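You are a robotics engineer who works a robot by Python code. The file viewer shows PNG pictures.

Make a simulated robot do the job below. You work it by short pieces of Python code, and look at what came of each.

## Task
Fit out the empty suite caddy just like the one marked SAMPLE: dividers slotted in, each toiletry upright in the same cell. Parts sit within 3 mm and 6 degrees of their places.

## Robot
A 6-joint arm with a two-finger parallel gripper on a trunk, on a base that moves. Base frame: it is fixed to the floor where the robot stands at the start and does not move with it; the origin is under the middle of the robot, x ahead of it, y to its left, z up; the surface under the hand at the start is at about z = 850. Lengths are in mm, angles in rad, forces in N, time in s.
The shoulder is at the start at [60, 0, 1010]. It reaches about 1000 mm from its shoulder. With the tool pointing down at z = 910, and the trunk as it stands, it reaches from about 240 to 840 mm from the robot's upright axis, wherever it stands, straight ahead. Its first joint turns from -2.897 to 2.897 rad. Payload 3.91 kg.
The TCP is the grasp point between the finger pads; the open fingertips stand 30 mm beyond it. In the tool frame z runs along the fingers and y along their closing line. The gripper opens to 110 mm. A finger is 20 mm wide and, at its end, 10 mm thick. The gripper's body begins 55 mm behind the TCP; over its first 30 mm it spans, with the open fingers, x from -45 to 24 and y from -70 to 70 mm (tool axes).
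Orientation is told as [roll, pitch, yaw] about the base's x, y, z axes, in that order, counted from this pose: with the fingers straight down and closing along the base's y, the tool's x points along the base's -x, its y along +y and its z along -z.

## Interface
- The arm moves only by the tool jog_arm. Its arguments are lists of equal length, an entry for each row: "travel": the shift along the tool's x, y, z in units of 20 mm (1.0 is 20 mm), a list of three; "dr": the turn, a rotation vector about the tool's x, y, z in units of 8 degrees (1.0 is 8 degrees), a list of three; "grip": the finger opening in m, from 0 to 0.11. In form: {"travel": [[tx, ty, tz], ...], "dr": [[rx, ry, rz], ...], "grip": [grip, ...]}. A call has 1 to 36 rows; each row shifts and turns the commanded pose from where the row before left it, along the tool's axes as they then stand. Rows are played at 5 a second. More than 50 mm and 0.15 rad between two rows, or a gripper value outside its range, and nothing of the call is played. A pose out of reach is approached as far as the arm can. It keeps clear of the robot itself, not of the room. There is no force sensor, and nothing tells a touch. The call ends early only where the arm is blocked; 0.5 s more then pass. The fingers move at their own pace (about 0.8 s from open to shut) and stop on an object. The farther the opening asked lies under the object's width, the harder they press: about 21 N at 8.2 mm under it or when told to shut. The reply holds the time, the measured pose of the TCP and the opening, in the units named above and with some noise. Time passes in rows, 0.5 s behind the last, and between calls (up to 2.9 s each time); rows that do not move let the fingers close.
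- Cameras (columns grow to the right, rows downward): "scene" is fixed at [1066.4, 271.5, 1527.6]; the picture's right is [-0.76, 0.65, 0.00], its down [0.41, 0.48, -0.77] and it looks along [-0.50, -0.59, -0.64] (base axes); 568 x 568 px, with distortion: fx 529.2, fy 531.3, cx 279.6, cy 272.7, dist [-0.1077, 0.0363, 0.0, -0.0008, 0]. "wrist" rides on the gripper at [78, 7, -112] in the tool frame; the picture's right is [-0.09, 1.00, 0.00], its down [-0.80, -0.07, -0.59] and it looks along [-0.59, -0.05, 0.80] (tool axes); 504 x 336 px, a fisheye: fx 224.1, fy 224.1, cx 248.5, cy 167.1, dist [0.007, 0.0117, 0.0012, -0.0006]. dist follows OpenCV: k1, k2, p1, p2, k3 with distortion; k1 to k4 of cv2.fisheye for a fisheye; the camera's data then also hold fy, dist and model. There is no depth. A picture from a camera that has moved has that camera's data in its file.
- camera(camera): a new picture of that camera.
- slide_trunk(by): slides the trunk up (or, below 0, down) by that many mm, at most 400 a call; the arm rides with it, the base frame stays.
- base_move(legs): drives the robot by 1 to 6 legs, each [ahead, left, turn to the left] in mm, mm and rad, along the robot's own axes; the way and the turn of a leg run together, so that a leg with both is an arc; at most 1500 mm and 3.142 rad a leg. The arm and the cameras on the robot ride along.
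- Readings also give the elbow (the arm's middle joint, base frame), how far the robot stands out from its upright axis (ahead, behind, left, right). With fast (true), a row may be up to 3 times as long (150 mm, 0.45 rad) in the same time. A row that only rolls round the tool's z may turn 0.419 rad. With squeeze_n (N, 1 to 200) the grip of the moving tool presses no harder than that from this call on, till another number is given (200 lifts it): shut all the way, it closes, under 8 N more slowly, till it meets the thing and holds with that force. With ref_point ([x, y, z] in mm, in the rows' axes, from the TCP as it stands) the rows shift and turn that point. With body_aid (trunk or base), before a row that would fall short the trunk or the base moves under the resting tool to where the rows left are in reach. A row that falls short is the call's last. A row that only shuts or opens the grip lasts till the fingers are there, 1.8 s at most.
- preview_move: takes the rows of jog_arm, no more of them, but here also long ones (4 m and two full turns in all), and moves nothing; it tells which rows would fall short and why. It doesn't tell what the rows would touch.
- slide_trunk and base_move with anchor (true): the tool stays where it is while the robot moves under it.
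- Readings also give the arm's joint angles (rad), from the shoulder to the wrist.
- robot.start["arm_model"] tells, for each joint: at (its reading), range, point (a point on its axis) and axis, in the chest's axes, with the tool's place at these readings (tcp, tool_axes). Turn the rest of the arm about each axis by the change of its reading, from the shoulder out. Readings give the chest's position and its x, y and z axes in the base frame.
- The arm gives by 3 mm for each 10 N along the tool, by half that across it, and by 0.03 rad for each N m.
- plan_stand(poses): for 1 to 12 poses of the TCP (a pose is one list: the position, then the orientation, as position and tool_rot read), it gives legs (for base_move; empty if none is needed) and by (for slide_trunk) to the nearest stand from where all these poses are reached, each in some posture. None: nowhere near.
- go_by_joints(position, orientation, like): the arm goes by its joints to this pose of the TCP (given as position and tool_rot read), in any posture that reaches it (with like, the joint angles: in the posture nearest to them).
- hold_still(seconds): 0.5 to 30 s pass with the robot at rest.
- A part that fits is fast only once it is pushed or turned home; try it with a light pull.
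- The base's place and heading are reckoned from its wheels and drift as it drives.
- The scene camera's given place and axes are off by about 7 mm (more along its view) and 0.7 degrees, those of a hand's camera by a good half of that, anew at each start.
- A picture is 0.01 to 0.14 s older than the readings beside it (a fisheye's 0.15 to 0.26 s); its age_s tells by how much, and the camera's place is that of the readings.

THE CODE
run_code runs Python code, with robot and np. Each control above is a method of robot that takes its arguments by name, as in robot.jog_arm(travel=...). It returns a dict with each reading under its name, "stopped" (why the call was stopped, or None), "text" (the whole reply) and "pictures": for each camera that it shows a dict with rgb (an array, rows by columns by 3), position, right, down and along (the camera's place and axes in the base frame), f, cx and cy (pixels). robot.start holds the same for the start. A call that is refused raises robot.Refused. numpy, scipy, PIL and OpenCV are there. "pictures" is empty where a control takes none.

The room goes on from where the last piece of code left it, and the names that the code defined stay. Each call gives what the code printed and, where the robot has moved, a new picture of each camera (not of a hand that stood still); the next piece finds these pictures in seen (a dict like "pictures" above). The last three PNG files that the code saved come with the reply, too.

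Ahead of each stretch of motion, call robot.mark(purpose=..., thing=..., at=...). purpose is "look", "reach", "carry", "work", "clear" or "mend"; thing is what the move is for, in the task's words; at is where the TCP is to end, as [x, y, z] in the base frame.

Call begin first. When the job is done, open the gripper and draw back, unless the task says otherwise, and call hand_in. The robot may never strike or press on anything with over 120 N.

Request:
begin()

```text
The code runs in /workdir/runs/start0.
t: 0.0
position: [360.6, -248.4, 1162.1]
tool_rot: [0.001, -0.001, 0.001]
gripper_width: 109.6
joint angles: [0.522, 0.182, 0.0, 1.456, 0.0, 1.503, -0.522]
elbow: [86.4, -12.9, 1444.6]
trunk travel left (down, up): [-425.0, 115.0]
robot x, y, heading: [1.5, -1.3, 0.001]
stands out: [439.0, 280.0, 280.0, 319.0]
chest position: [0.5, -0.7, 1009.6]
chest axes: [[1.0, 0.0, -0.0003], [0.0, 1.0, 0.0006], [0.0003, -0.0006, 1.0]]
at 0 s; pictures: scene, wrist
```

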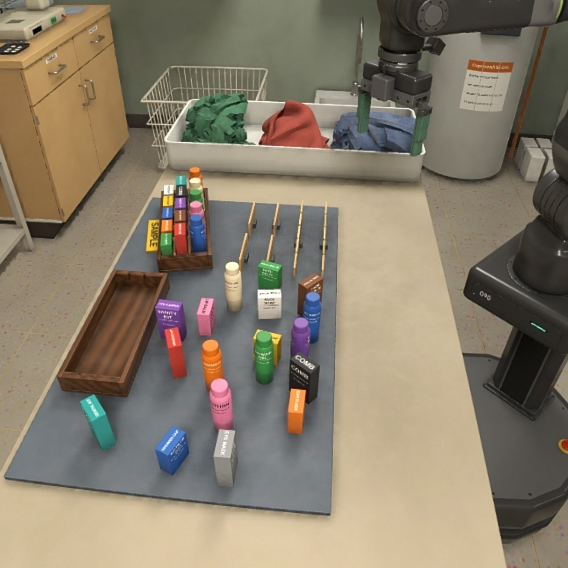

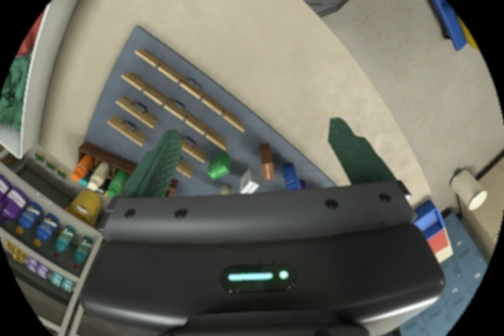

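```python
import numpy as np, cv2
from PIL import Image
S=robot.start
print(S.keys())
for k,v in S.items():
    if k not in('pictures',): print(k,':',v)
for c,p in S['pictures'].items():
    print(c,{k:(v if k!='rgb' else v.shape) for k,v in p.items()})
def save(a,name,s=1,box=None):
    if box is not None:
        a=a[box[1]:box[3],box[0]:box[2]]
    a=cv2.resize(a,None,fx=s,fy=s,interpolation=cv2.INTER_CUBIC)
    Image.fromarray(a).save(name)
save(S['pictures']['scene']['rgb'],'a.png',4,(120,150,360,380))
save(S['pictures']['scene']['rgb'],'b.png',4,(40,250,340,500))
save(S['pictures']['wrist']['rgb'],'c.png',3)
```

```text
dict_keys(['stopped', 'text', 't', 'position', 'tool_rot', 'gripper_width', 'joint angles', 'elbow', 'trunk travel left (down, up)', 'robot x, y, heading', 'stands out', 'chest position', 'chest axes', 'pictures', 'arm_model'])
stopped : None
text : t: 0.0
position: [360.6, -248.4, 1162.1]
tool_rot: [0.001, -0.001, 0.001]
gripper_width: 109.6
joint angles: [0.522, 0.182, 0.0, 1.456, 0.0, 1.503, -0.522]
elbow: [86.4, -12.9, 1444.6]
trunk travel left (down, up): [-425.0, 115.0]
robot x, y, heading: [1.5, -1.3, 0.001]
stands out: [439.0, 280.0, 280.0, 319.0]
chest position: [0.5, -0.7, 1009.6]
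chest axes: [[1.0, 0.0, -0.0003], [0.0, 1.0, 0.0006], [0.0003, -0.0006, 1.0]]
t : 0.0
position : [360.6, -248.4, 1162.1]
tool_rot : [0.001, -0.001, 0.001]
gripper_width : 109.6
joint angles : [0.522, 0.182, 0.0, 1.456, 0.0, 1.503, -0.522]
elbow : [86.4, -12.9, 1444.6]
trunk travel left (down, up) : [-425.0, 115.0]
robot x, y, heading : [1.5, -1.3, 0.001]
stands out : [439.0, 280.0, 280.0, 319.0]
chest position : [0.5, -0.7, 1009.6]
chest axes : [[1.0, 0.0, -0.0003], [0.0, 1.0, 0.0006], [0.0003, -0.0006, 1.0]]
arm_model : {'at': [0.52255, 0.18204, 0.0, 1.45613, 0.0, 1.50343, -0.52255], 'range': [[-2.86234, 2.86234], [-1.46608, 2.05949], [0.0, 0.0], [0.03491, 2.6529], [-2.86234, 2.86234], [-2.00713, 2.00713], [-3.00197, 3.00197]], 'point': [[59.8, 0.5, -179.9], [59.7, 0.6, 0.1], [79.9, -11.0, 127.0], [84.4, -13.5, 432.1], [181.1, -69.2, 374.5], [360.3, -247.5, 358.2], [360.3, -247.6, 288.2]], 'axis': [[0.0003, -0.0006, -1.0], [0.4991, 0.8666, -0.0004], [0.0, 0.0, 0.0], [0.4991, 0.8666, -0.0004], [0.8646, -0.498, -0.0668], [0.4991, 0.8666, -0.0004], [0.0003, -0.0006, -1.0]], 'slides': [False, False, False, False, False, False, False], 'tcp': [360.4, -247.6, 153.2], 'tool_axes': [[-1.0, 0.0, -0.0003], [0.0, 1.0, -0.0006], [0.0003, -0.0006, -1.0]]}
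scene {'position': array([1066.4,  271.5, 1527.6]), 'right': array([-0.7592,  0.6509,  0.    ]), 'down': array([ 0.4137,  0.4825, -0.772 ]), 'along': array([-0.5025, -0.5861, -0.6356]), 'f': 529.2, 'cx': 279.6, 'cy': 272.7, 'fy': 531.3, 'dist': array([-0.1077,  0.0363,  0.    , -0.0008,  0.    ]), 'model': 'radial', 'age_s': 0.026, 'rgb': (568, 568, 3)}
wrist {'position': array([ 282.8, -241.2, 1274.5]), 'right': array([0.0862, 0.9963, 0.001 ]), 'down': array([ 0.8015, -0.0699,  0.5937]), 'along': array([ 0.5917, -0.0504, -0.8046]), 'f': 224.1, 'cx': 248.5, 'cy': 167.1, 'fy': 224.1, 'dist': array([ 0.007 ,  0.0117,  0.0012, -0.0006]), 'model': 'fisheye', 'age_s': 0.213, 'rgb': (336, 504, 3)}
at 0 s; pictures: a.png, b.png, c.png
```

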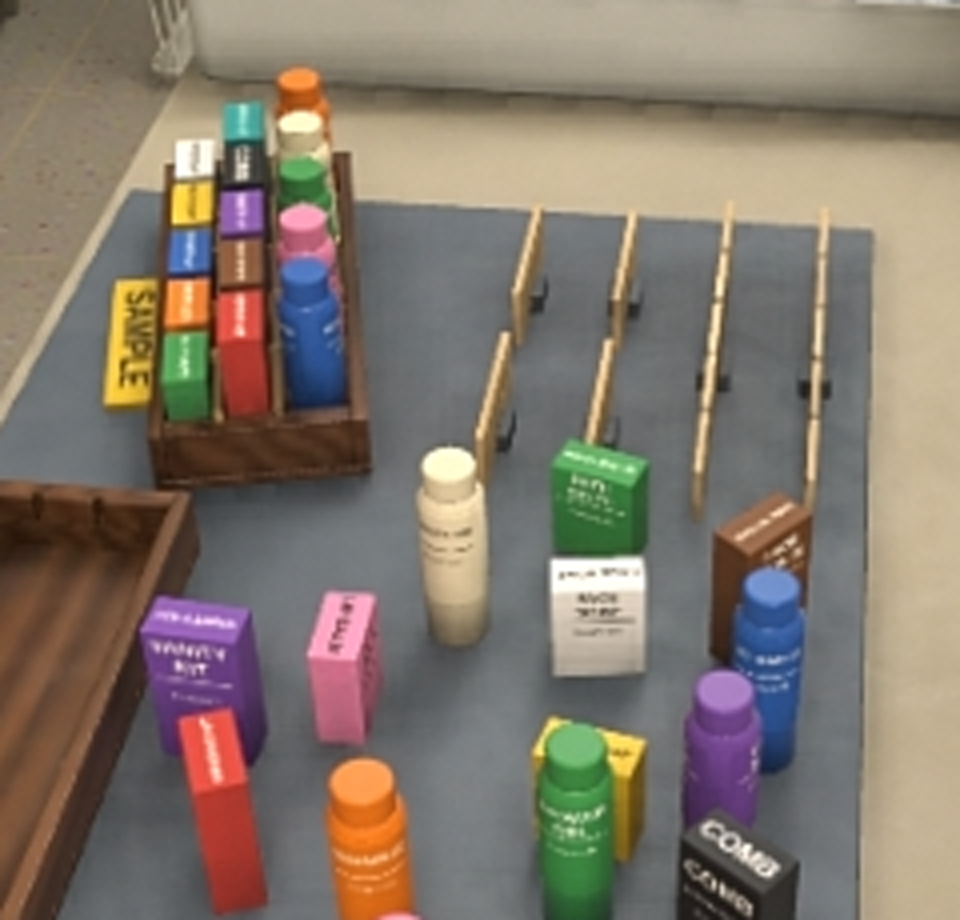

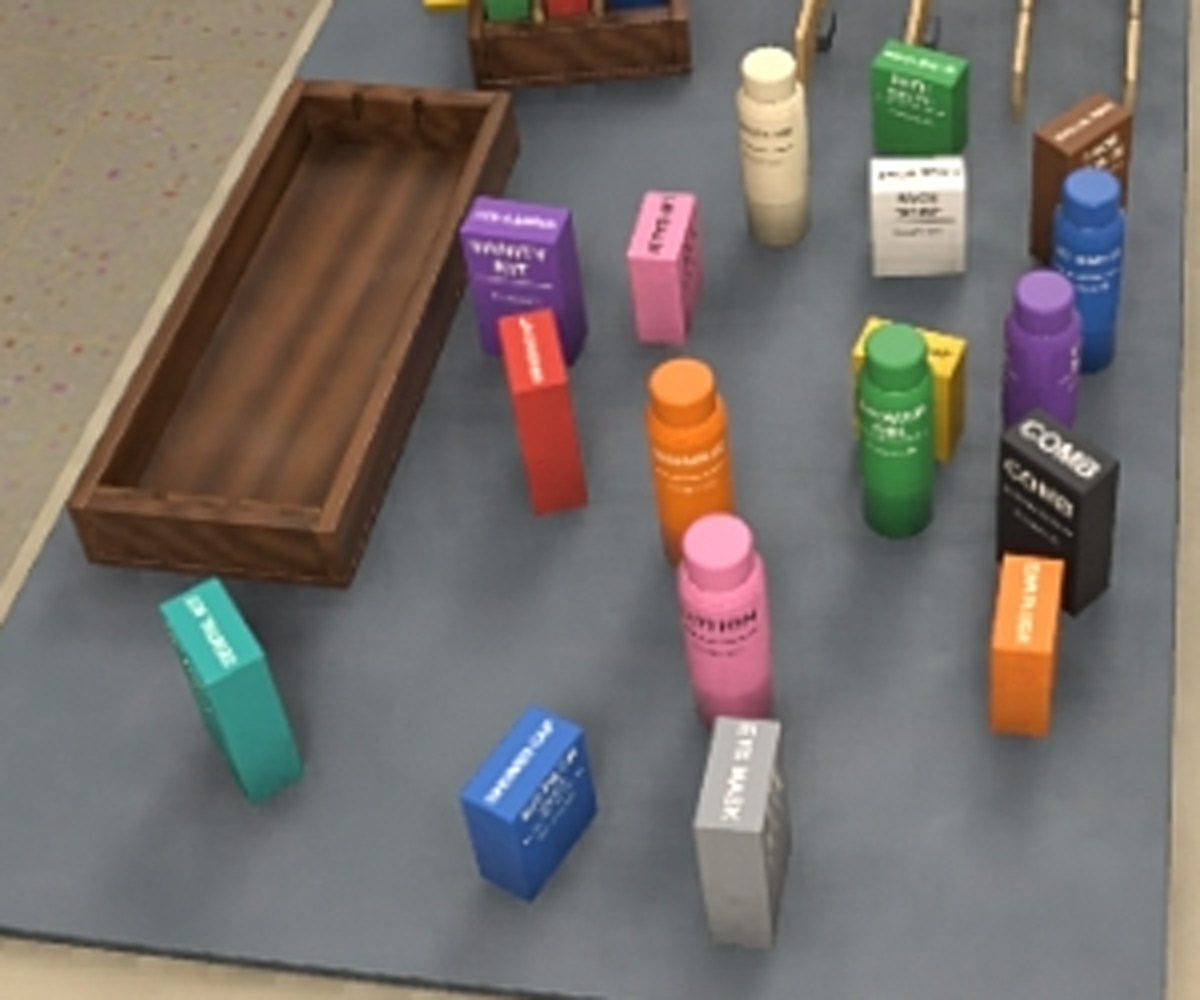

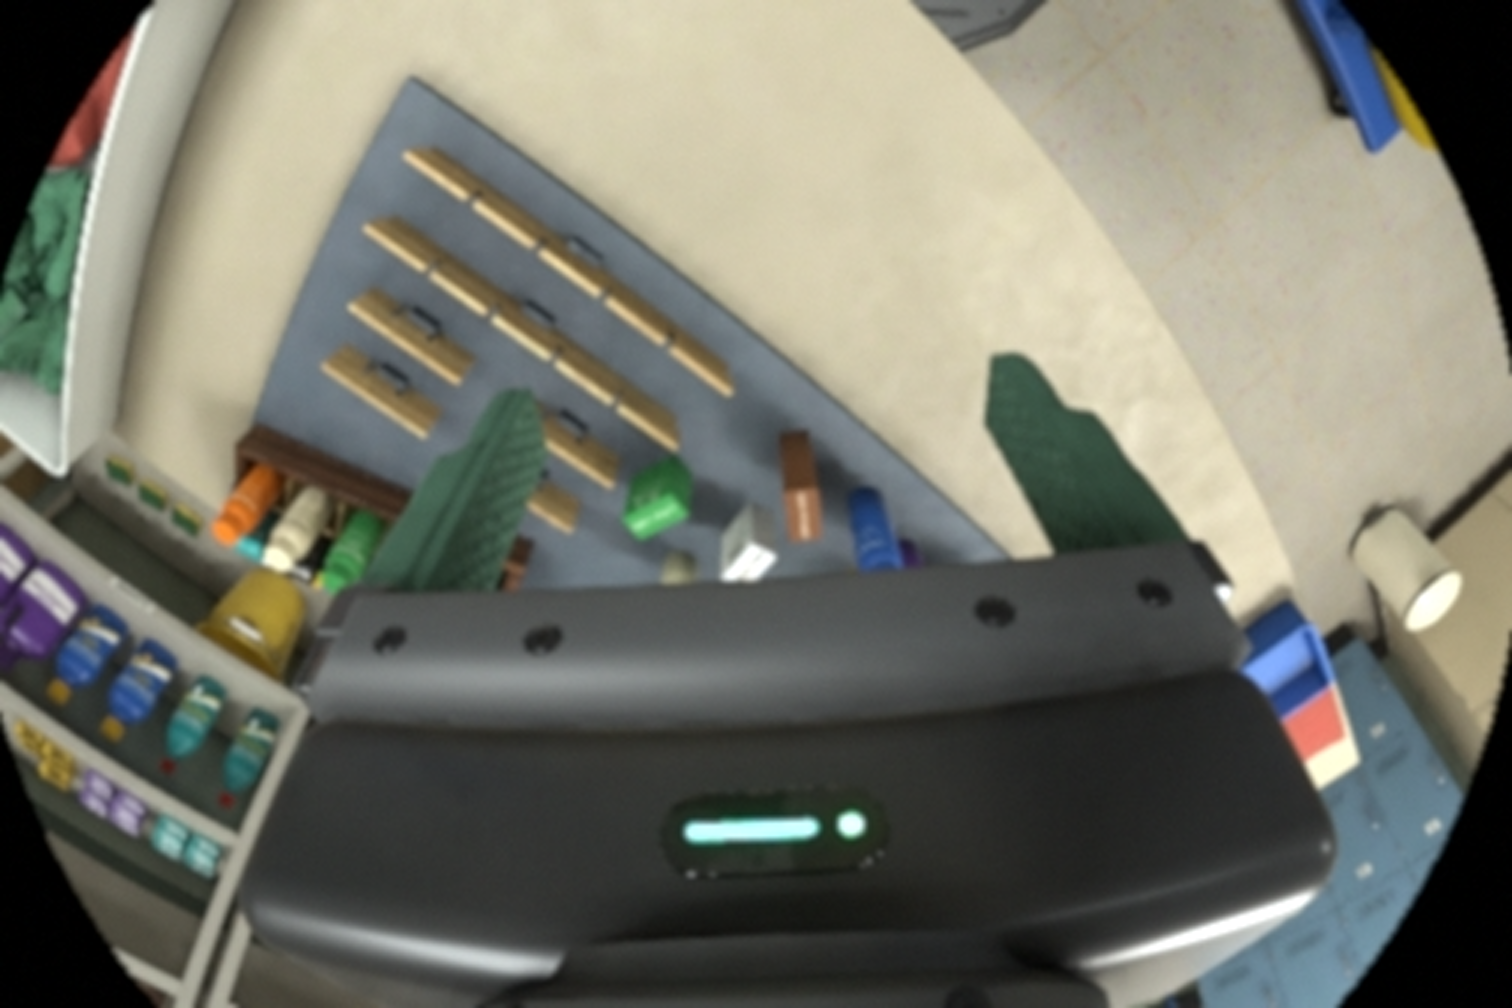

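```python
import pickle, os
from scipy.spatial.transform import Rotation as Rot
from scipy.optimize import least_squares
def grab(cam,n=8):
    ims=[];ps=[];
    for i in range(n):
        r=robot.camera(camera=cam)
        p=r['pictures'][cam]; ims.append(p['rgb'].astype(np.float32)); ps.append(p)
    q=dict(ps[-1]); q['rgb']=np.clip(np.mean(ims,0)+.5,0,255).astype(np.uint8); q['f32']=np.mean(ims,0)
    for k in('position','right','down','along'):
        q[k]=np.mean([p[k] for p in ps],0)
    q['all']=[(p['position'],p['along']) for p in ps]
    return q,r
sc0,r=grab('scene',12)
print(r['text'])
wr0,r=grab('wrist',12)
print(r['text'], r.keys())
for a in wr0['all']: print(a)
save(sc0['rgb'],'a.png',8,(140,160,230,280))
save(sc0['rgb'],'b.png',6,(50,255,190,405))
save(wr0['rgb'],'c.png',6,(60,10,280,200))
```

```text
taken
taken dict_keys(['stopped', 'text', 'taken', 'pictures'])
(array([ 282.8, -241.2, 1274.5]), array([ 0.5917, -0.0504, -0.8046]))
(array([ 282.8, -241.2, 1274.5]), array([ 0.5917, -0.0504, -0.8046]))
(array([ 282.8, -241.2, 1274.5]), array([ 0.5917, -0.0504, -0.8046]))
(array([ 282.8, -241.2, 1274.5]), array([ 0.5917, -0.0504, -0.8046]))
(array([ 282.8, -241.2, 1274.5]), array([ 0.5917, -0.0504, -0.8046]))
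(array([ 282.8, -241.2, 1274.5]), array([ 0.5917, -0.0504, -0.8046]))
(array([ 282.8, -241.2, 1274.5]), array([ 0.5917, -0.0504, -0.8046]))
(array([ 282.8, -241.2, 1274.5]), array([ 0.5917, -0.0504, -0.8046]))
(array([ 282.8, -241.2, 1274.5]), array([ 0.5917, -0.0504, -0.8046]))
(array([ 282.8, -241.2, 1274.5]), array([ 0.5917, -0.0504, -0.8046]))
(array([ 282.8, -241.2, 1274.5]), array([ 0.5917, -0.0504, -0.8046]))
(array([ 282.8, -241.2, 1274.5]), array([ 0.5917, -0.0504, -0.8046]))
at 0 s; pictures: a.png, b.png, c.png
```

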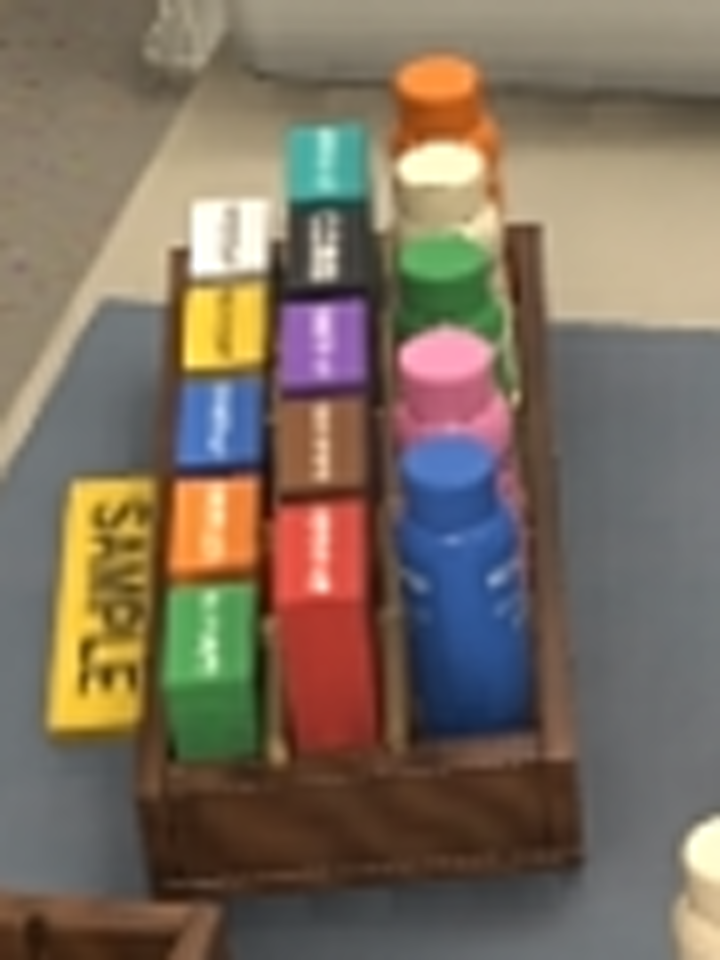

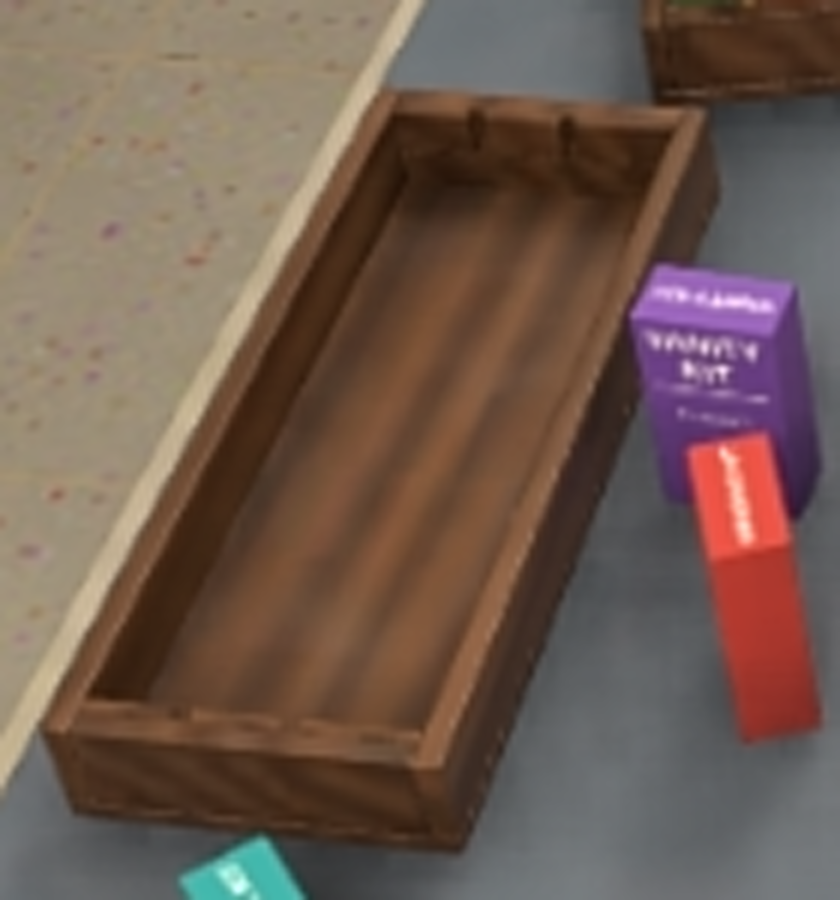

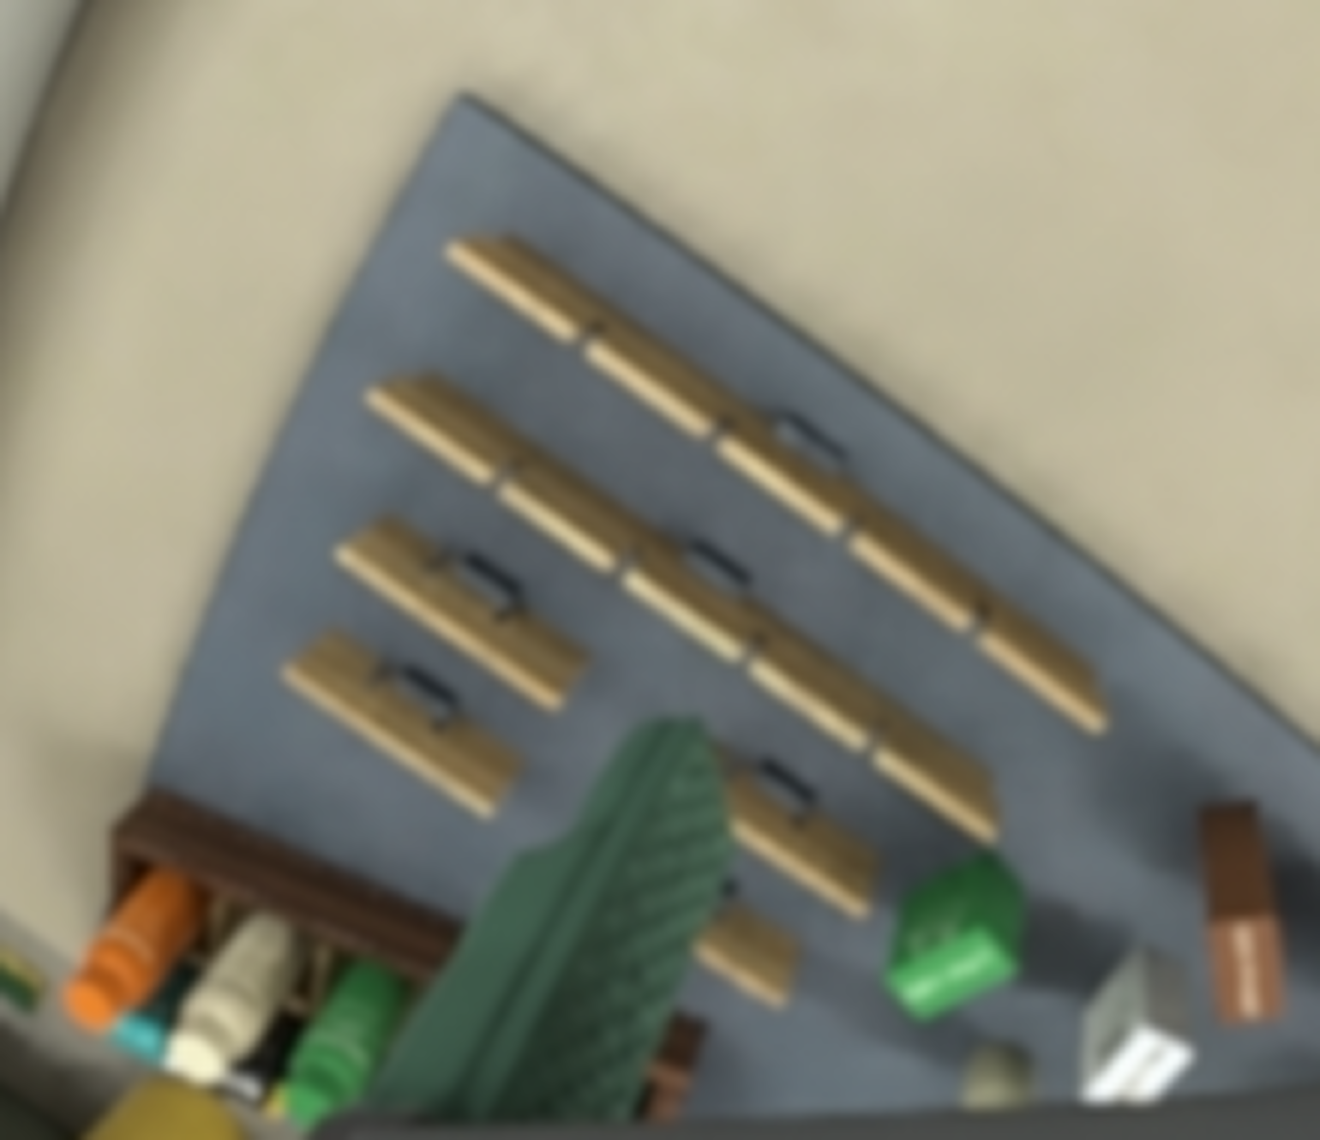

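```python
class Cam:
    def __init__(s,p,pos=None,R=None):
        s.pos=np.array(p['position'],float) if pos is None else np.array(pos,float)
        if R is None:
            R=np.array([p['right'],p['down'],p['along']],float).T
            U,_,Vt=np.linalg.svd(R); R=U@Vt
        s.R=R
        s.fx=p['f'];s.fy=p['fy'];s.cx=p['cx'];s.cy=p['cy'];s.d=np.array(p['dist']);s.model=p['model'];s.p=p
    def proj(s,X):
        X=np.asarray(X,float); sh=X.shape[:-1]
        Y=(X.reshape(-1,3)-s.pos)@s.R
        if s.model=='fisheye':
            r=np.hypot(Y[:,0],Y[:,1]); th=np.arctan2(r,Y[:,2]); k=s.d
            td=th*(1+k[0]*th**2+k[1]*th**4+k[2]*th**6+k[3]*th**8)
            x=Y[:,0]/np.maximum(r,1e-9)*td; y=Y[:,1]/np.maximum(r,1e-9)*td
        else:
            x=Y[:,0]/Y[:,2]; y=Y[:,1]/Y[:,2]; r2=x*x+y*y; k1,k2,p1,p2,k3=s.d
            f=1+k1*r2+k2*r2**2+k3*r2**3
            x,y=x*f+2*p1*x*y+p2*(r2+2*x*x), y*f+p1*(r2+2*y*y)+2*p2*x*y
        return np.stack([x*s.fx+s.cx,y*s.fy+s.cy],-1).reshape(sh+(2,))
    def ray(s,uv):
        uv=np.asarray(uv,float); sh=uv.shape[:-1]; uv=uv.reshape(-1,2)
        x=(uv[:,0]-s.cx)/s.fx; y=(uv[:,1]-s.cy)/s.fy
        if s.model=='fisheye':
            td=np.hypot(x,y); th=td.copy(); k=s.d
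            for i in range(20): th=td/(1+k[0]*th**2+k[1]*th**4+k[2]*th**6+k[3]*th**8)
            d=np.stack([x/np.maximum(td,1e-9)*np.sin(th),y/np.maximum(td,1e-9)*np.sin(th),np.cos(th)],-1)
        else:
            k1,k2,p1,p2,k3=s.d; a,b=x.copy(),y.copy()
            for i in range(20):
                r2=a*a+b*b; f=1+k1*r2+k2*r2**2+k3*r2**3
                a,b=(x-2*p1*a*b-p2*(r2+2*a*a))/f,(y-p1*(r2+2*b*b)-2*p2*a*b)/f
            d=np.stack([a,b,np.ones_like(a)],-1); d/=np.linalg.norm(d,axis=1)[:,None]
        return (d@s.R.T).reshape(sh+(3,))
    def onz(s,uv,z):
        d=s.ray(uv); t=(z-s.pos[2])/d[...,2]
        return s.pos+d*t[...,None]
def tri(obs):
    A=np.zeros((3,3));b=np.zeros(3)
    for c,uv in obs:
        d=c.ray(uv); M=np.eye(3)-np.outer(d,d); A+=M; b+=M@c.pos
    X=np.linalg.solve(A,b)
    return X,[np.round(c.proj(X)-np.array(uv),1) for c,uv in obs]
def unz(x,y,s,box): return np.array([box[0]+(x+.5)/s-.5, box[1]+(y+.5)/s-.5])
np.set_printoptions(precision=2,suppress=True,linewidth=160)
CS=Cam(sc0); CW0=Cam(wr0)
bs=(120,150); bw=(60,10)
print('mat corner',tri([(CS,unz(873,230,4,bs)),(CW0,unz(462,95,6,bw))]))
print('L1 far top',tri([(CS,unz(825,208,4,bs)),(CW0,unz(450,248,6,bw))]))
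print('L2 far top',tri([(CS,unz(730,203,4,bs)),(CW0,unz(370,394,6,bw))]))
print('S1 far top',tri([(CS,unz(633,213,4,bs)),(CW0,unz(340,550,6,bw))]))
print('S2 far top',tri([(CS,unz(539,207,4,bs)),(CW0,unz(287,671,6,bw))]))
print('orange cap',tri([(CS,unz(298,80,4,bs)),(CW0,unz(88,1003,6,bw))]))
for n,uv in dict(m1=(338,207),m2=(331,513),m3=(5,477),m4=(153,197)).items(): print(n,CS.onz(np.array(uv,float),853))
b=(50,255)
for z in (885,890,895):
  P=np.array([CS.onz(unz(x,y,6,b),z) for x,y in [(385,92),(706,108),(443,768),(45,728)]]);print(z,P,np.linalg.norm(P-np.roll(P,1,0),axis=1))
P=np.array([CS.onz(unz(x,y,6,b),853) for x,y in [(720,195),(463,853),(77,815)]]);print(P)
def ortho(cam,img,z,c,ang,w,h,res=1.0):
    # rows along -u , columns along v
    eu=np.array([np.cos(ang),np.sin(ang),0]); ev=np.array([-np.sin(ang),np.cos(ang),0])
    a=(np.arange(int(w/res))*res-w/2); bb=(h/2-np.arange(int(h/res))*res)
    X=np.array([c[0],c[1],z])+a[None,:,None]*eu+bb[:,None,None]*ev
    uv=cam.proj(X).astype(np.float32)
    return cv2.remap(img,uv[...,0],uv[...,1],cv2.INTER_CUBIC)
Image.fromarray(ortho(CS,sc0['rgb'],853,(600,-100),0,1000,1100,1)).save('a.png')
```

```text
mat corner (array([ 247.22, -460.88,  833.79]), [array([1.5, 0.9]), array([-1.6,  1.3])])
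L1 far top (array([ 296.31, -456.68,  871.32]), [array([1.2, 0.8]), array([-1.4,  1.1])])
L2 far top (array([ 335.61, -497.5 ,  871.82]), [array([0.7, 0.6]), array([-0.8,  0.6])])
S1 far top (array([ 386.02, -526.87,  872.06]), [array([0.4, 0.4]), array([-0.5,  0.4])])
S2 far top (array([ 425.52, -565.66,  874.47]), [array([0.1, 0.1]), array([-0.1,  0.1])])
orange cap (array([ 515.04, -671.88,  947.24]), [array([-0.3, -0.5]), array([ 0.4, -0.3])])
m1 [ 269.28 -445.66  853.  ]
m2 [803.67  68.97 853.  ]
m3 [1118.9  -259.97  853.  ]
m4 [ 579.27 -772.82  853.  ]
885 [[ 797.31 -537.09  885.  ]
 [ 721.83 -461.68  885.  ]
 [ 914.25 -276.14  885.  ]
 [ 989.65 -355.63  885.  ]] [264.42 106.7  267.29 109.57]
890 [[ 799.41 -530.8   890.  ]
 [ 724.52 -455.97  890.  ]
 [ 915.43 -271.88  890.  ]
 [ 990.25 -350.75  890.  ]] [262.36 105.86 265.21 108.71]
895 [[ 801.5  -524.51  895.  ]
 [ 727.2  -450.27  895.  ]
 [ 916.61 -267.62  895.  ]
 [ 990.84 -345.87  895.  ]] [260.31 105.03 263.13 107.86]
[[ 724.51 -456.81  853.  ]
 [ 916.21 -274.53  853.  ]
 [ 991.18 -352.58  853.  ]]
at 0 s; pictures: a.png
```

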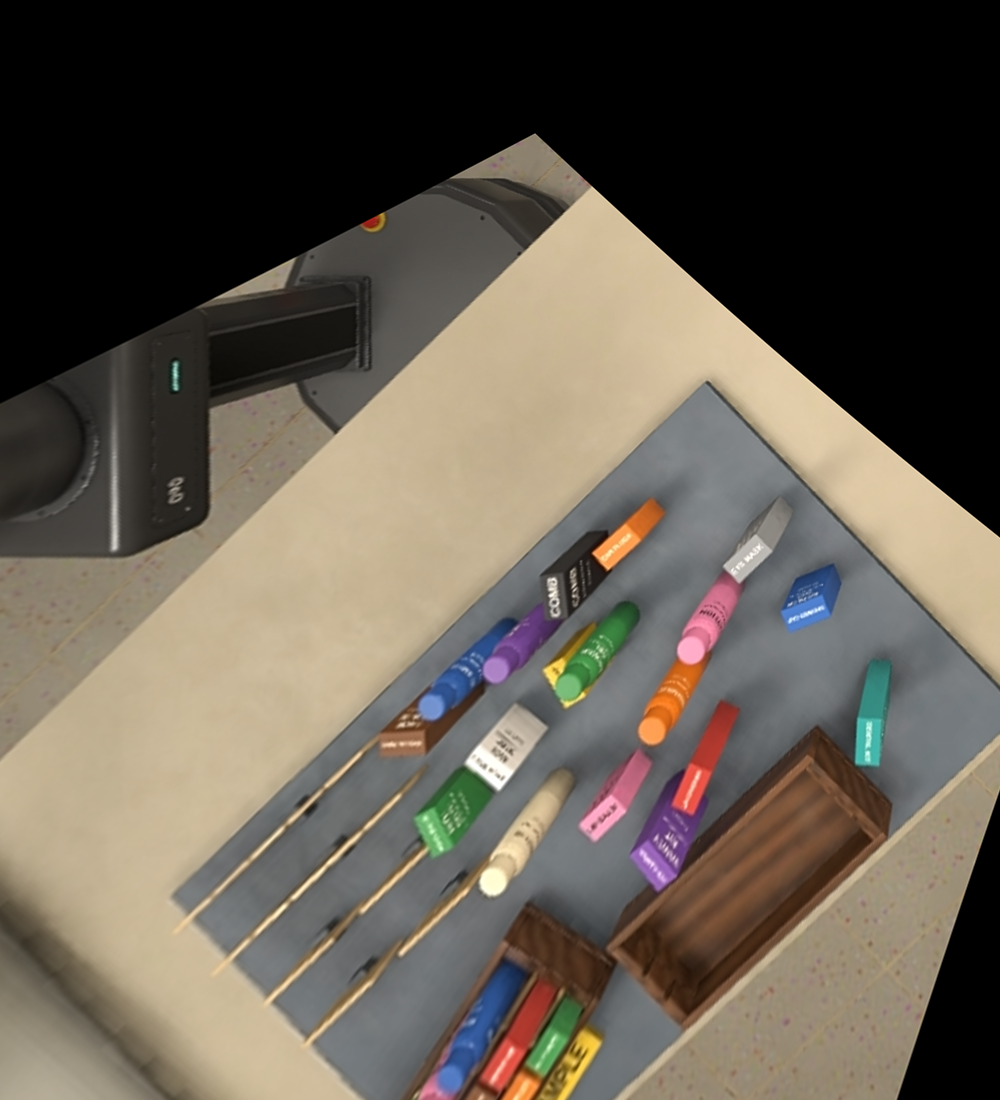

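```python
TA=np.radians(43.9)
et=np.array([np.cos(TA),np.sin(TA),0]); en=np.array([np.sin(TA),-np.cos(TA),0]); ez=np.array([0,0,1.])
def W(t,n,z): return t*et+n*en+z*ez
def TN(X): X=np.asarray(X,float); return np.stack([X@et,X@en,X[...,2]],-1)
for uv in [(423,185),(463,360),(505,565),(165,172),(0,470)]: print('edge',TN(CS.onz(np.array(uv,float),850)))
d=CS.ray(np.array([538,328.])); print('led',CS.pos+d*(0-CS.pos[1])/d[1])
save(sc0['rgb'],'a.png',3,(400,100,568,568))
save(sc0['rgb'],'b.png',3,(0,0,300,330))
yaw=TA-np.pi/2
poses=[list(W(t,n,z))+[0,0,y] for t,n,z,y in [(17,535,900,TA),(-50,700,900,TA),(240,916,920,TA),(437,916,920,TA),(437,916,1020,TA),(560,830,940,TA),(339,885,910,yaw)]]
print(robot.plan_stand(poses=poses)['text'])
```

```text
edge [-247.27  291.32  850.  ]
edge [339.31 289.44 850.  ]
edge [677.43 288.85 850.  ]
edge [-249.26  964.3   850.  ]
edge [615.1  977.52 850.  ]
led [-29.9   0.  589.5]
legs: [[375.0, -75.0, 0.0], [0.0, 0.0, -0.524]]
by: -100.0
at 0 s; pictures: scene, wrist, a.png, b.png
```

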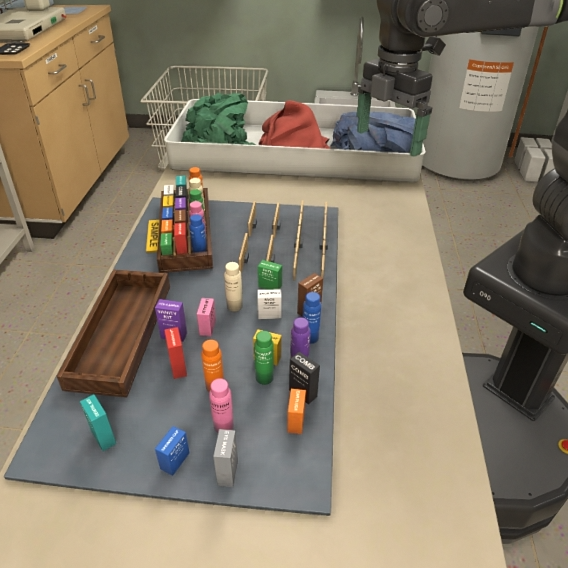

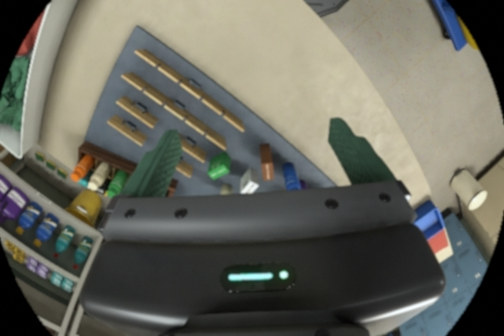

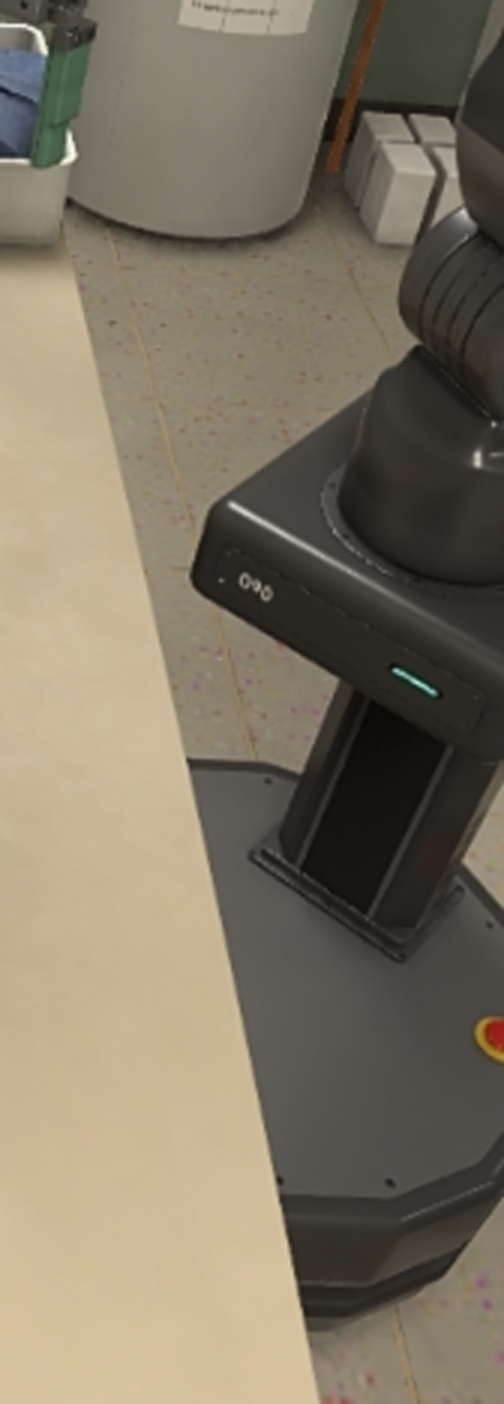

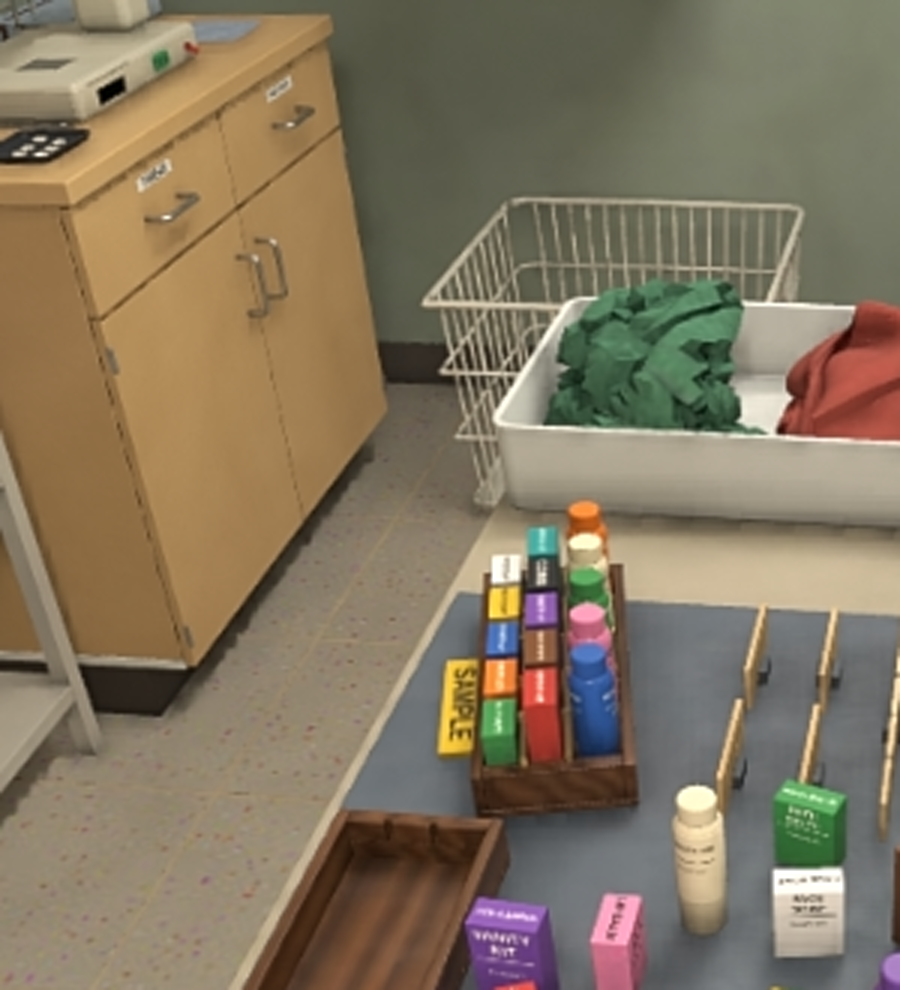

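```python
b=(400,100)
for n,(x,y) in dict(topcorner=(222,500),topfront=(480,668),sideback=(365,393)).items():
    print(n,CS.onz(unz(x,y,3,b),830))
def onx(c,uv,X):
    d=c.ray(uv); return c.pos+d*(X-c.pos[0])/d[0]
for X in (170,185,200):
  print(X,[onx(CS,unz(x,y,3,b),X) for x,y in [(222,505),(200,590),(415,682),(490,760)]])
for z in (200,250,300):
  print(z,[CS.onz(unz(x,y,3,b),z) for x,y in [(250,856),(402,962),(463,890),(272,765),(440,1200),(300,1220)]])
print('cabinet',TN(CS.onz(unz(188,668,3,(0,0)),100)),TN(CS.onz(unz(385,412,3,(0,0)),100)),'cart foot',TN(CS.onz(unz(92,752,3,(0,0)),0)))
def R_of(rpy): return Rot.from_euler('xyz',rpy).as_matrix()@np.diag([-1.,1,-1])
p0=np.array(S['position']);R0=R_of(S['tool_rot'])
for X in (800,830,840,850,860):
  for z in (930,1030):
    d=R0.T@(np.array([X,0,z])-p0)/20
    r=robot.preview_move(travel=[list(d)],dr=[[0,0,0]],grip=[0.11])
    print(X,z,r['text'])
```

```text
topcorner [ 186.1  -117.97  830.  ]
topfront [204.45  90.6  830.  ]
sideback [ -18.4  -118.87  830.  ]
170 [array([ 170.  , -124.01,  813.26]), array([ 170.  , -121.58,  732.24]), array([170.  ,  48.7 , 762.87]), array([170.  , 114.6 , 737.84])]
185 [array([ 185.  , -117.39,  825.22]), array([ 185.  , -115.  ,  745.55]), array([185.  ,  52.43, 775.66]), array([185.  , 117.22, 751.05])]
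200 [array([ 200.  , -110.77,  837.17]), array([ 200.  , -108.43,  758.86]), array([200.  ,  56.16, 788.46]), array([200.  , 119.85, 764.27])]
200 [array([-110.71, -103.09,  200.  ]), array([-111.4 ,   78.76,  200.  ]), array([-243.36,   76.94,  200.  ]), array([-241.58, -159.21,  200.  ]), array([ 94.04, 234.9 , 200.  ]), array([204.37, 158.47, 200.  ])]
250 [array([-66.38, -88.98, 250.  ]), array([-67.04,  86.02, 250.  ]), array([-194.03,   84.27,  250.  ]), array([-192.32, -142.99,  250.  ]), array([130.66, 236.28, 250.  ]), array([236.84, 162.72, 250.  ])]
300 [array([-22.05, -74.87, 300.  ]), array([-22.68,  93.28, 300.  ]), array([-144.71,   91.59,  300.  ]), array([-143.06, -126.77,  300.  ]), array([167.29, 237.66, 300.  ]), array([269.3 , 166.98, 300.  ])]
cabinet [-1052.32  1805.17   100.  ] [-2009.77  1786.63   100.  ] cart foot [-944.48 1953.71    0.  ]
800 930 every row is in reach
800 1030 every row is in reach
830 930 every row is in reach
830 1030 would fall short: row 1 (row 1: joint 3 at its end (1 is at the shoulder); short by 13.0 mm and 0.0 rad; the last pose is in reach with the trunk moved by 50.0 mm; with body_aid the robot looks for a place from which the rows are in reach)
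840 930 every row is in reach
840 1030 would fall short: row 1 (row 1: joint 3 at its end (1 is at the shoulder); short by 27.0 mm and 0.0 rad; the last pose is in reach with the trunk moved by 100.0 mm; with body_aid the robot looks for a place from which the rows are in reach)
850 930 would fall short: row 1 (row 1: joint 3 at its end (1 is at the shoulder); short by 12.0 mm and 0.0 rad; the last pose is in reach with the trunk moved by 100.0 mm; with body_aid the robot looks for a place from which the rows are in reach)
850 1030 would fall short: row 1 (row 1: joint 3 at its end (1 is at the shoulder); short by 40.0 mm and 0.0 rad; no clear posture reaches the last pose from here; it does with the base 100.0 mm ahead and 0.0 to the left; it does with the tool turned by [0.0, -0.524, 0.0] rad about the base axes; with body_aid the robot looks for a place from which the rows are in reach)
860 930 would fall short: row 1 (row 1: joint 3 at its end (1 is at the shoulder); short by 24.0 mm and 0.0 rad; no clear posture reaches the last pose from here; it does with the base 100.0 mm ahead and 0.0 to the left; it does with the tool turned by [0.0, -0.524, 0.0] rad about the base axes; with body_aid the robot looks for a place from which the rows are in reach)
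860 1030 would fall short: row 1 (row 1: joint 3 at its end (1 is at the shoulder); short by 52.0 mm and 0.0 rad; no clear posture reaches the last pose from here; it does with the base 100.0 mm ahead and 0.0 to the left; it does with the tool turned by [0.0, -0.524, 0.0] rad about the base axes; with body_aid the robot looks for a place from which the rows are in reach)
at 0 s; pictures: scene, wrist
```

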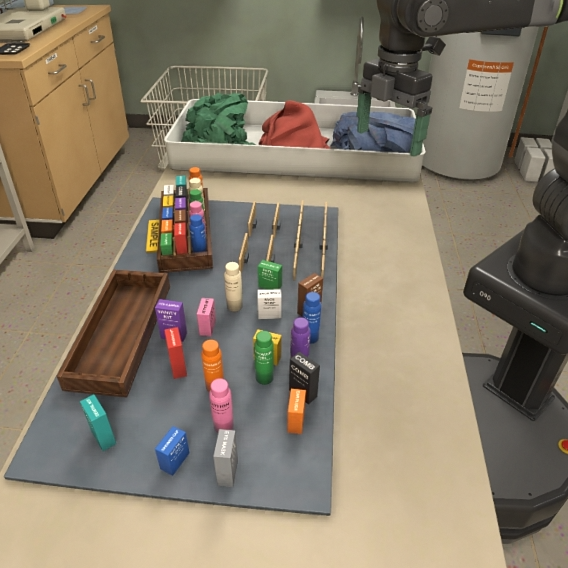

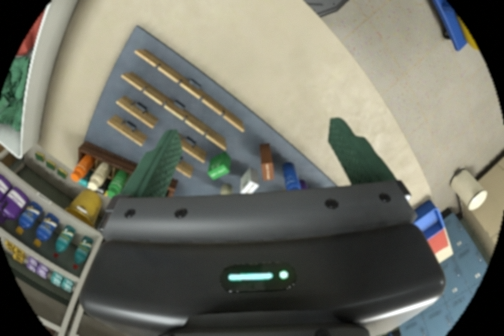

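```python
robot.mark(purpose="reach",thing="stand alongside the table, within reach of the dividers and the empty caddy",at=[431,72,1162])
r=robot.base_move(legs=[[0,0,0.766]])
print(r['text'])
wr1,_=grab('wrist',8); sc1,_=grab('scene',8)
r1=r
save(wr1['rgb'],'a.png',3)
save(sc1['rgb'],'b.png',2)
```

```text
t: 2.3
position: [433.7, 65.2, 1162.4]
tool_rot: [0.0, 0.002, 0.755]
gripper_width: 109.6
joint angles: [0.522, 0.182, 0.0, 1.457, 0.0, 1.503, -0.524]
elbow: [71.0, 48.1, 1444.7]
trunk travel left (down, up): [-425.0, 115.0]
robot x, y, heading: [-0.8, -2.9, 0.754]
stands out: [439.0, 280.0, 280.0, 319.0]
chest position: [0.8, -0.3, 1009.6]
chest axes: [[0.7291, 0.6844, -0.0003], [-0.6844, 0.7291, 0.0005], [0.0006, -0.0002, 1.0]]
at 2 s; pictures: scene, wrist, a.png, b.png
```

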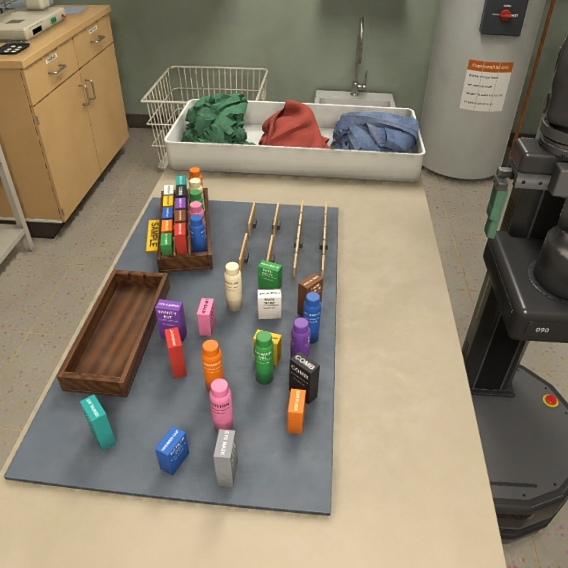

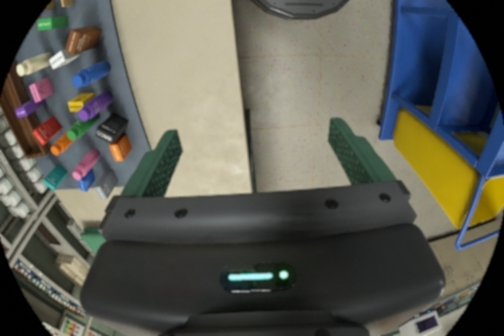

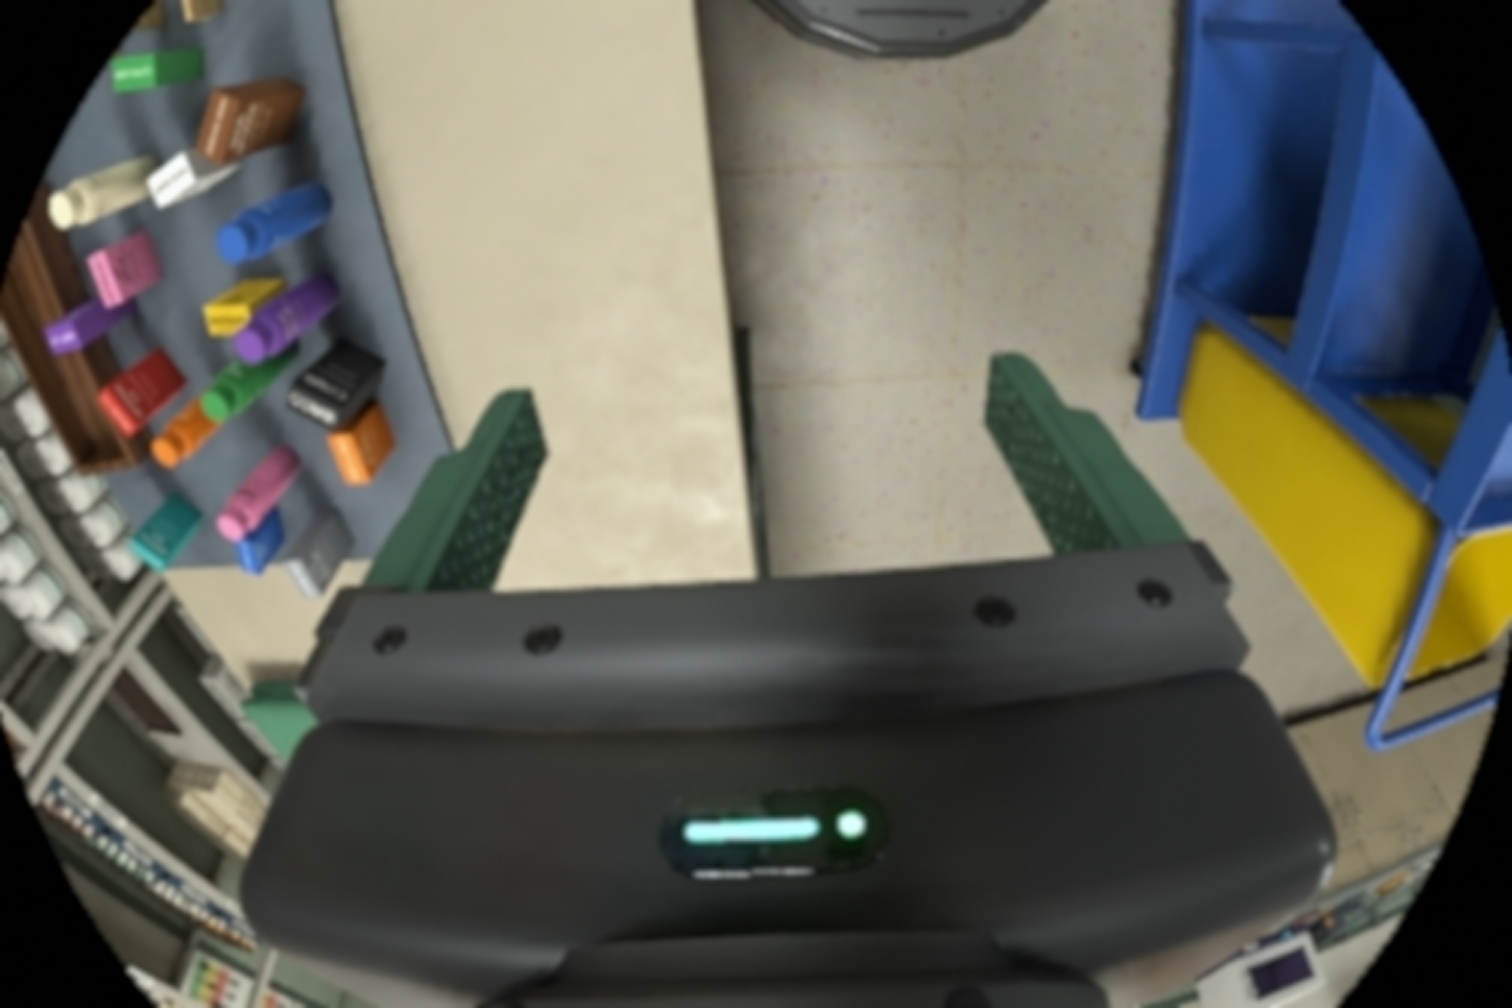

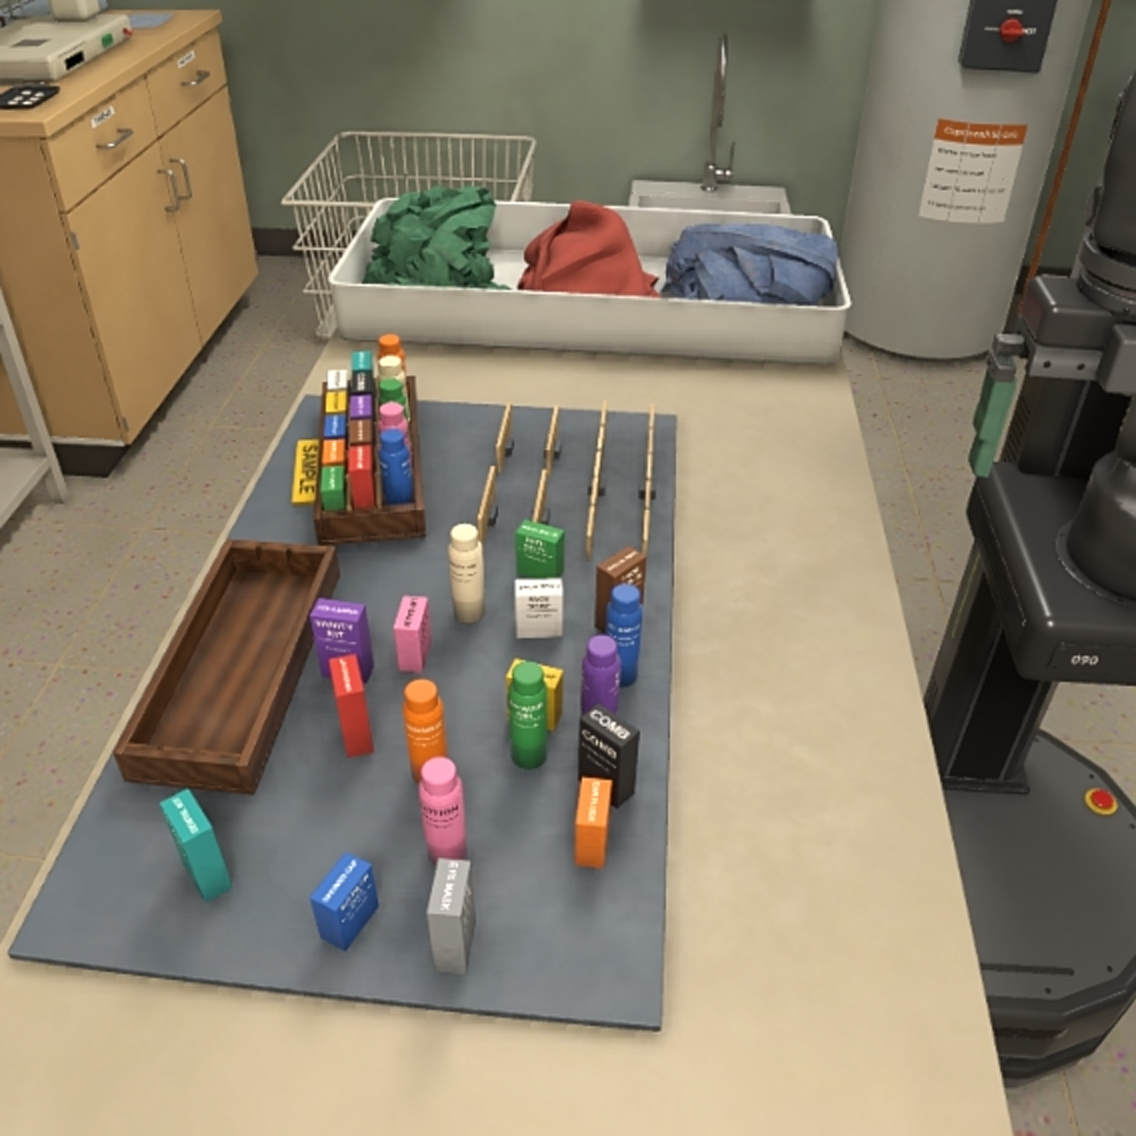

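```python
CW1=Cam(wr1)
print(TN(CW1.pos))
print('leg foot',TN(CW1.onz(unz(742,328,3,(0,0)),0)))
for xy in [(695,5),(715,170),(735,350),(757,570)]:
    print('edge',[TN(CW1.onz(unz(*xy,3,(0,0)),z)) for z in (850,835,0)])
for xy in [(335,5),(385,250),(452,450)]:
    print('mat',[TN(CW1.onz(unz(*xy,3,(0,0)),z)) for z in (853,838)])
print('cart',TN(CW1.onz(unz(1138,370,3,(0,0)),0)),TN(CW1.onz(unz(1180,30,3,(0,0)),100)))
b=(0,0)
for n,a,c in [('cream',(464,534),(63,208)),('blue',(624,596),(234,244)),('purple',(602,647),(250,346)),('green',(528,673),(213,407)),('orange',(421,691),(164,452)),('pink',(440,769),(230,524))]:
    X,e=tri([(CS,unz(*a,2,b)),(CW1,unz(*c,3,b))]); print(n,TN(X),e)
save(sc1['rgb'],'a.png',4,(440,130,568,420))
a=wr1['f32'][0:200,200:330]; a=np.clip((a/255)**0.6*255,0,255).astype(np.uint8); save(a,'b.png',6)
```

```text
[ 279.26  245.57 1275.1 ]
leg foot [779.34 304.55   0.  ]
edge [array([233.73, 270.75, 850.  ]), array([232.12, 271.64, 835.  ]), array([142.68, 321.1 ,   0.  ])]
edge [array([337.72, 270.71, 850.  ]), array([339.78, 271.6 , 835.  ]), array([454.6, 321. ,   0. ])]
edge [array([461.68, 271.66, 850.  ]), array([468.12, 272.58, 835.  ]), array([826.43, 323.83,   0.  ])]
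edge [array([663.2 , 274.98, 850.  ]), array([676.75, 276.02, 835.  ]), array([1430.9,  333.8,    0. ])]
mat [array([176.11, 495.41, 853.  ]), array([172.44, 504.29, 838.  ])]
mat [array([349.74, 502.18, 853.  ]), array([352.24, 511.3 , 838.  ])]
mat [array([514.92, 501.69, 853.  ]), array([523.3 , 510.79, 838.  ])]
cart [ 927.2  -598.12    0.  ] [ 175.8  -543.14  100.  ]
cream [234.48 700.04 940.86] [array([-0.8, -1.6]), array([1.4, 0.1])]
blue [305.16 553.37 940.07] [array([-0.2, -0.3]), array([0.3, 0. ])]
purple [369.8  567.54 943.81] [array([-0.3, -0.3]), array([0.3, 0. ])]
green [404.11 622.03 946.2 ] [array([-0.7, -0.9]), array([0.7, 0. ])]
orange [429.95 699.36 946.42] [array([-0.7, -1.1]), array([0.8, 0. ])]
pink [501.54 671.24 945.84] [array([-0.3, -0.4]), array([0.3, 0. ])]
at 2 s; pictures: a.png, b.png
```

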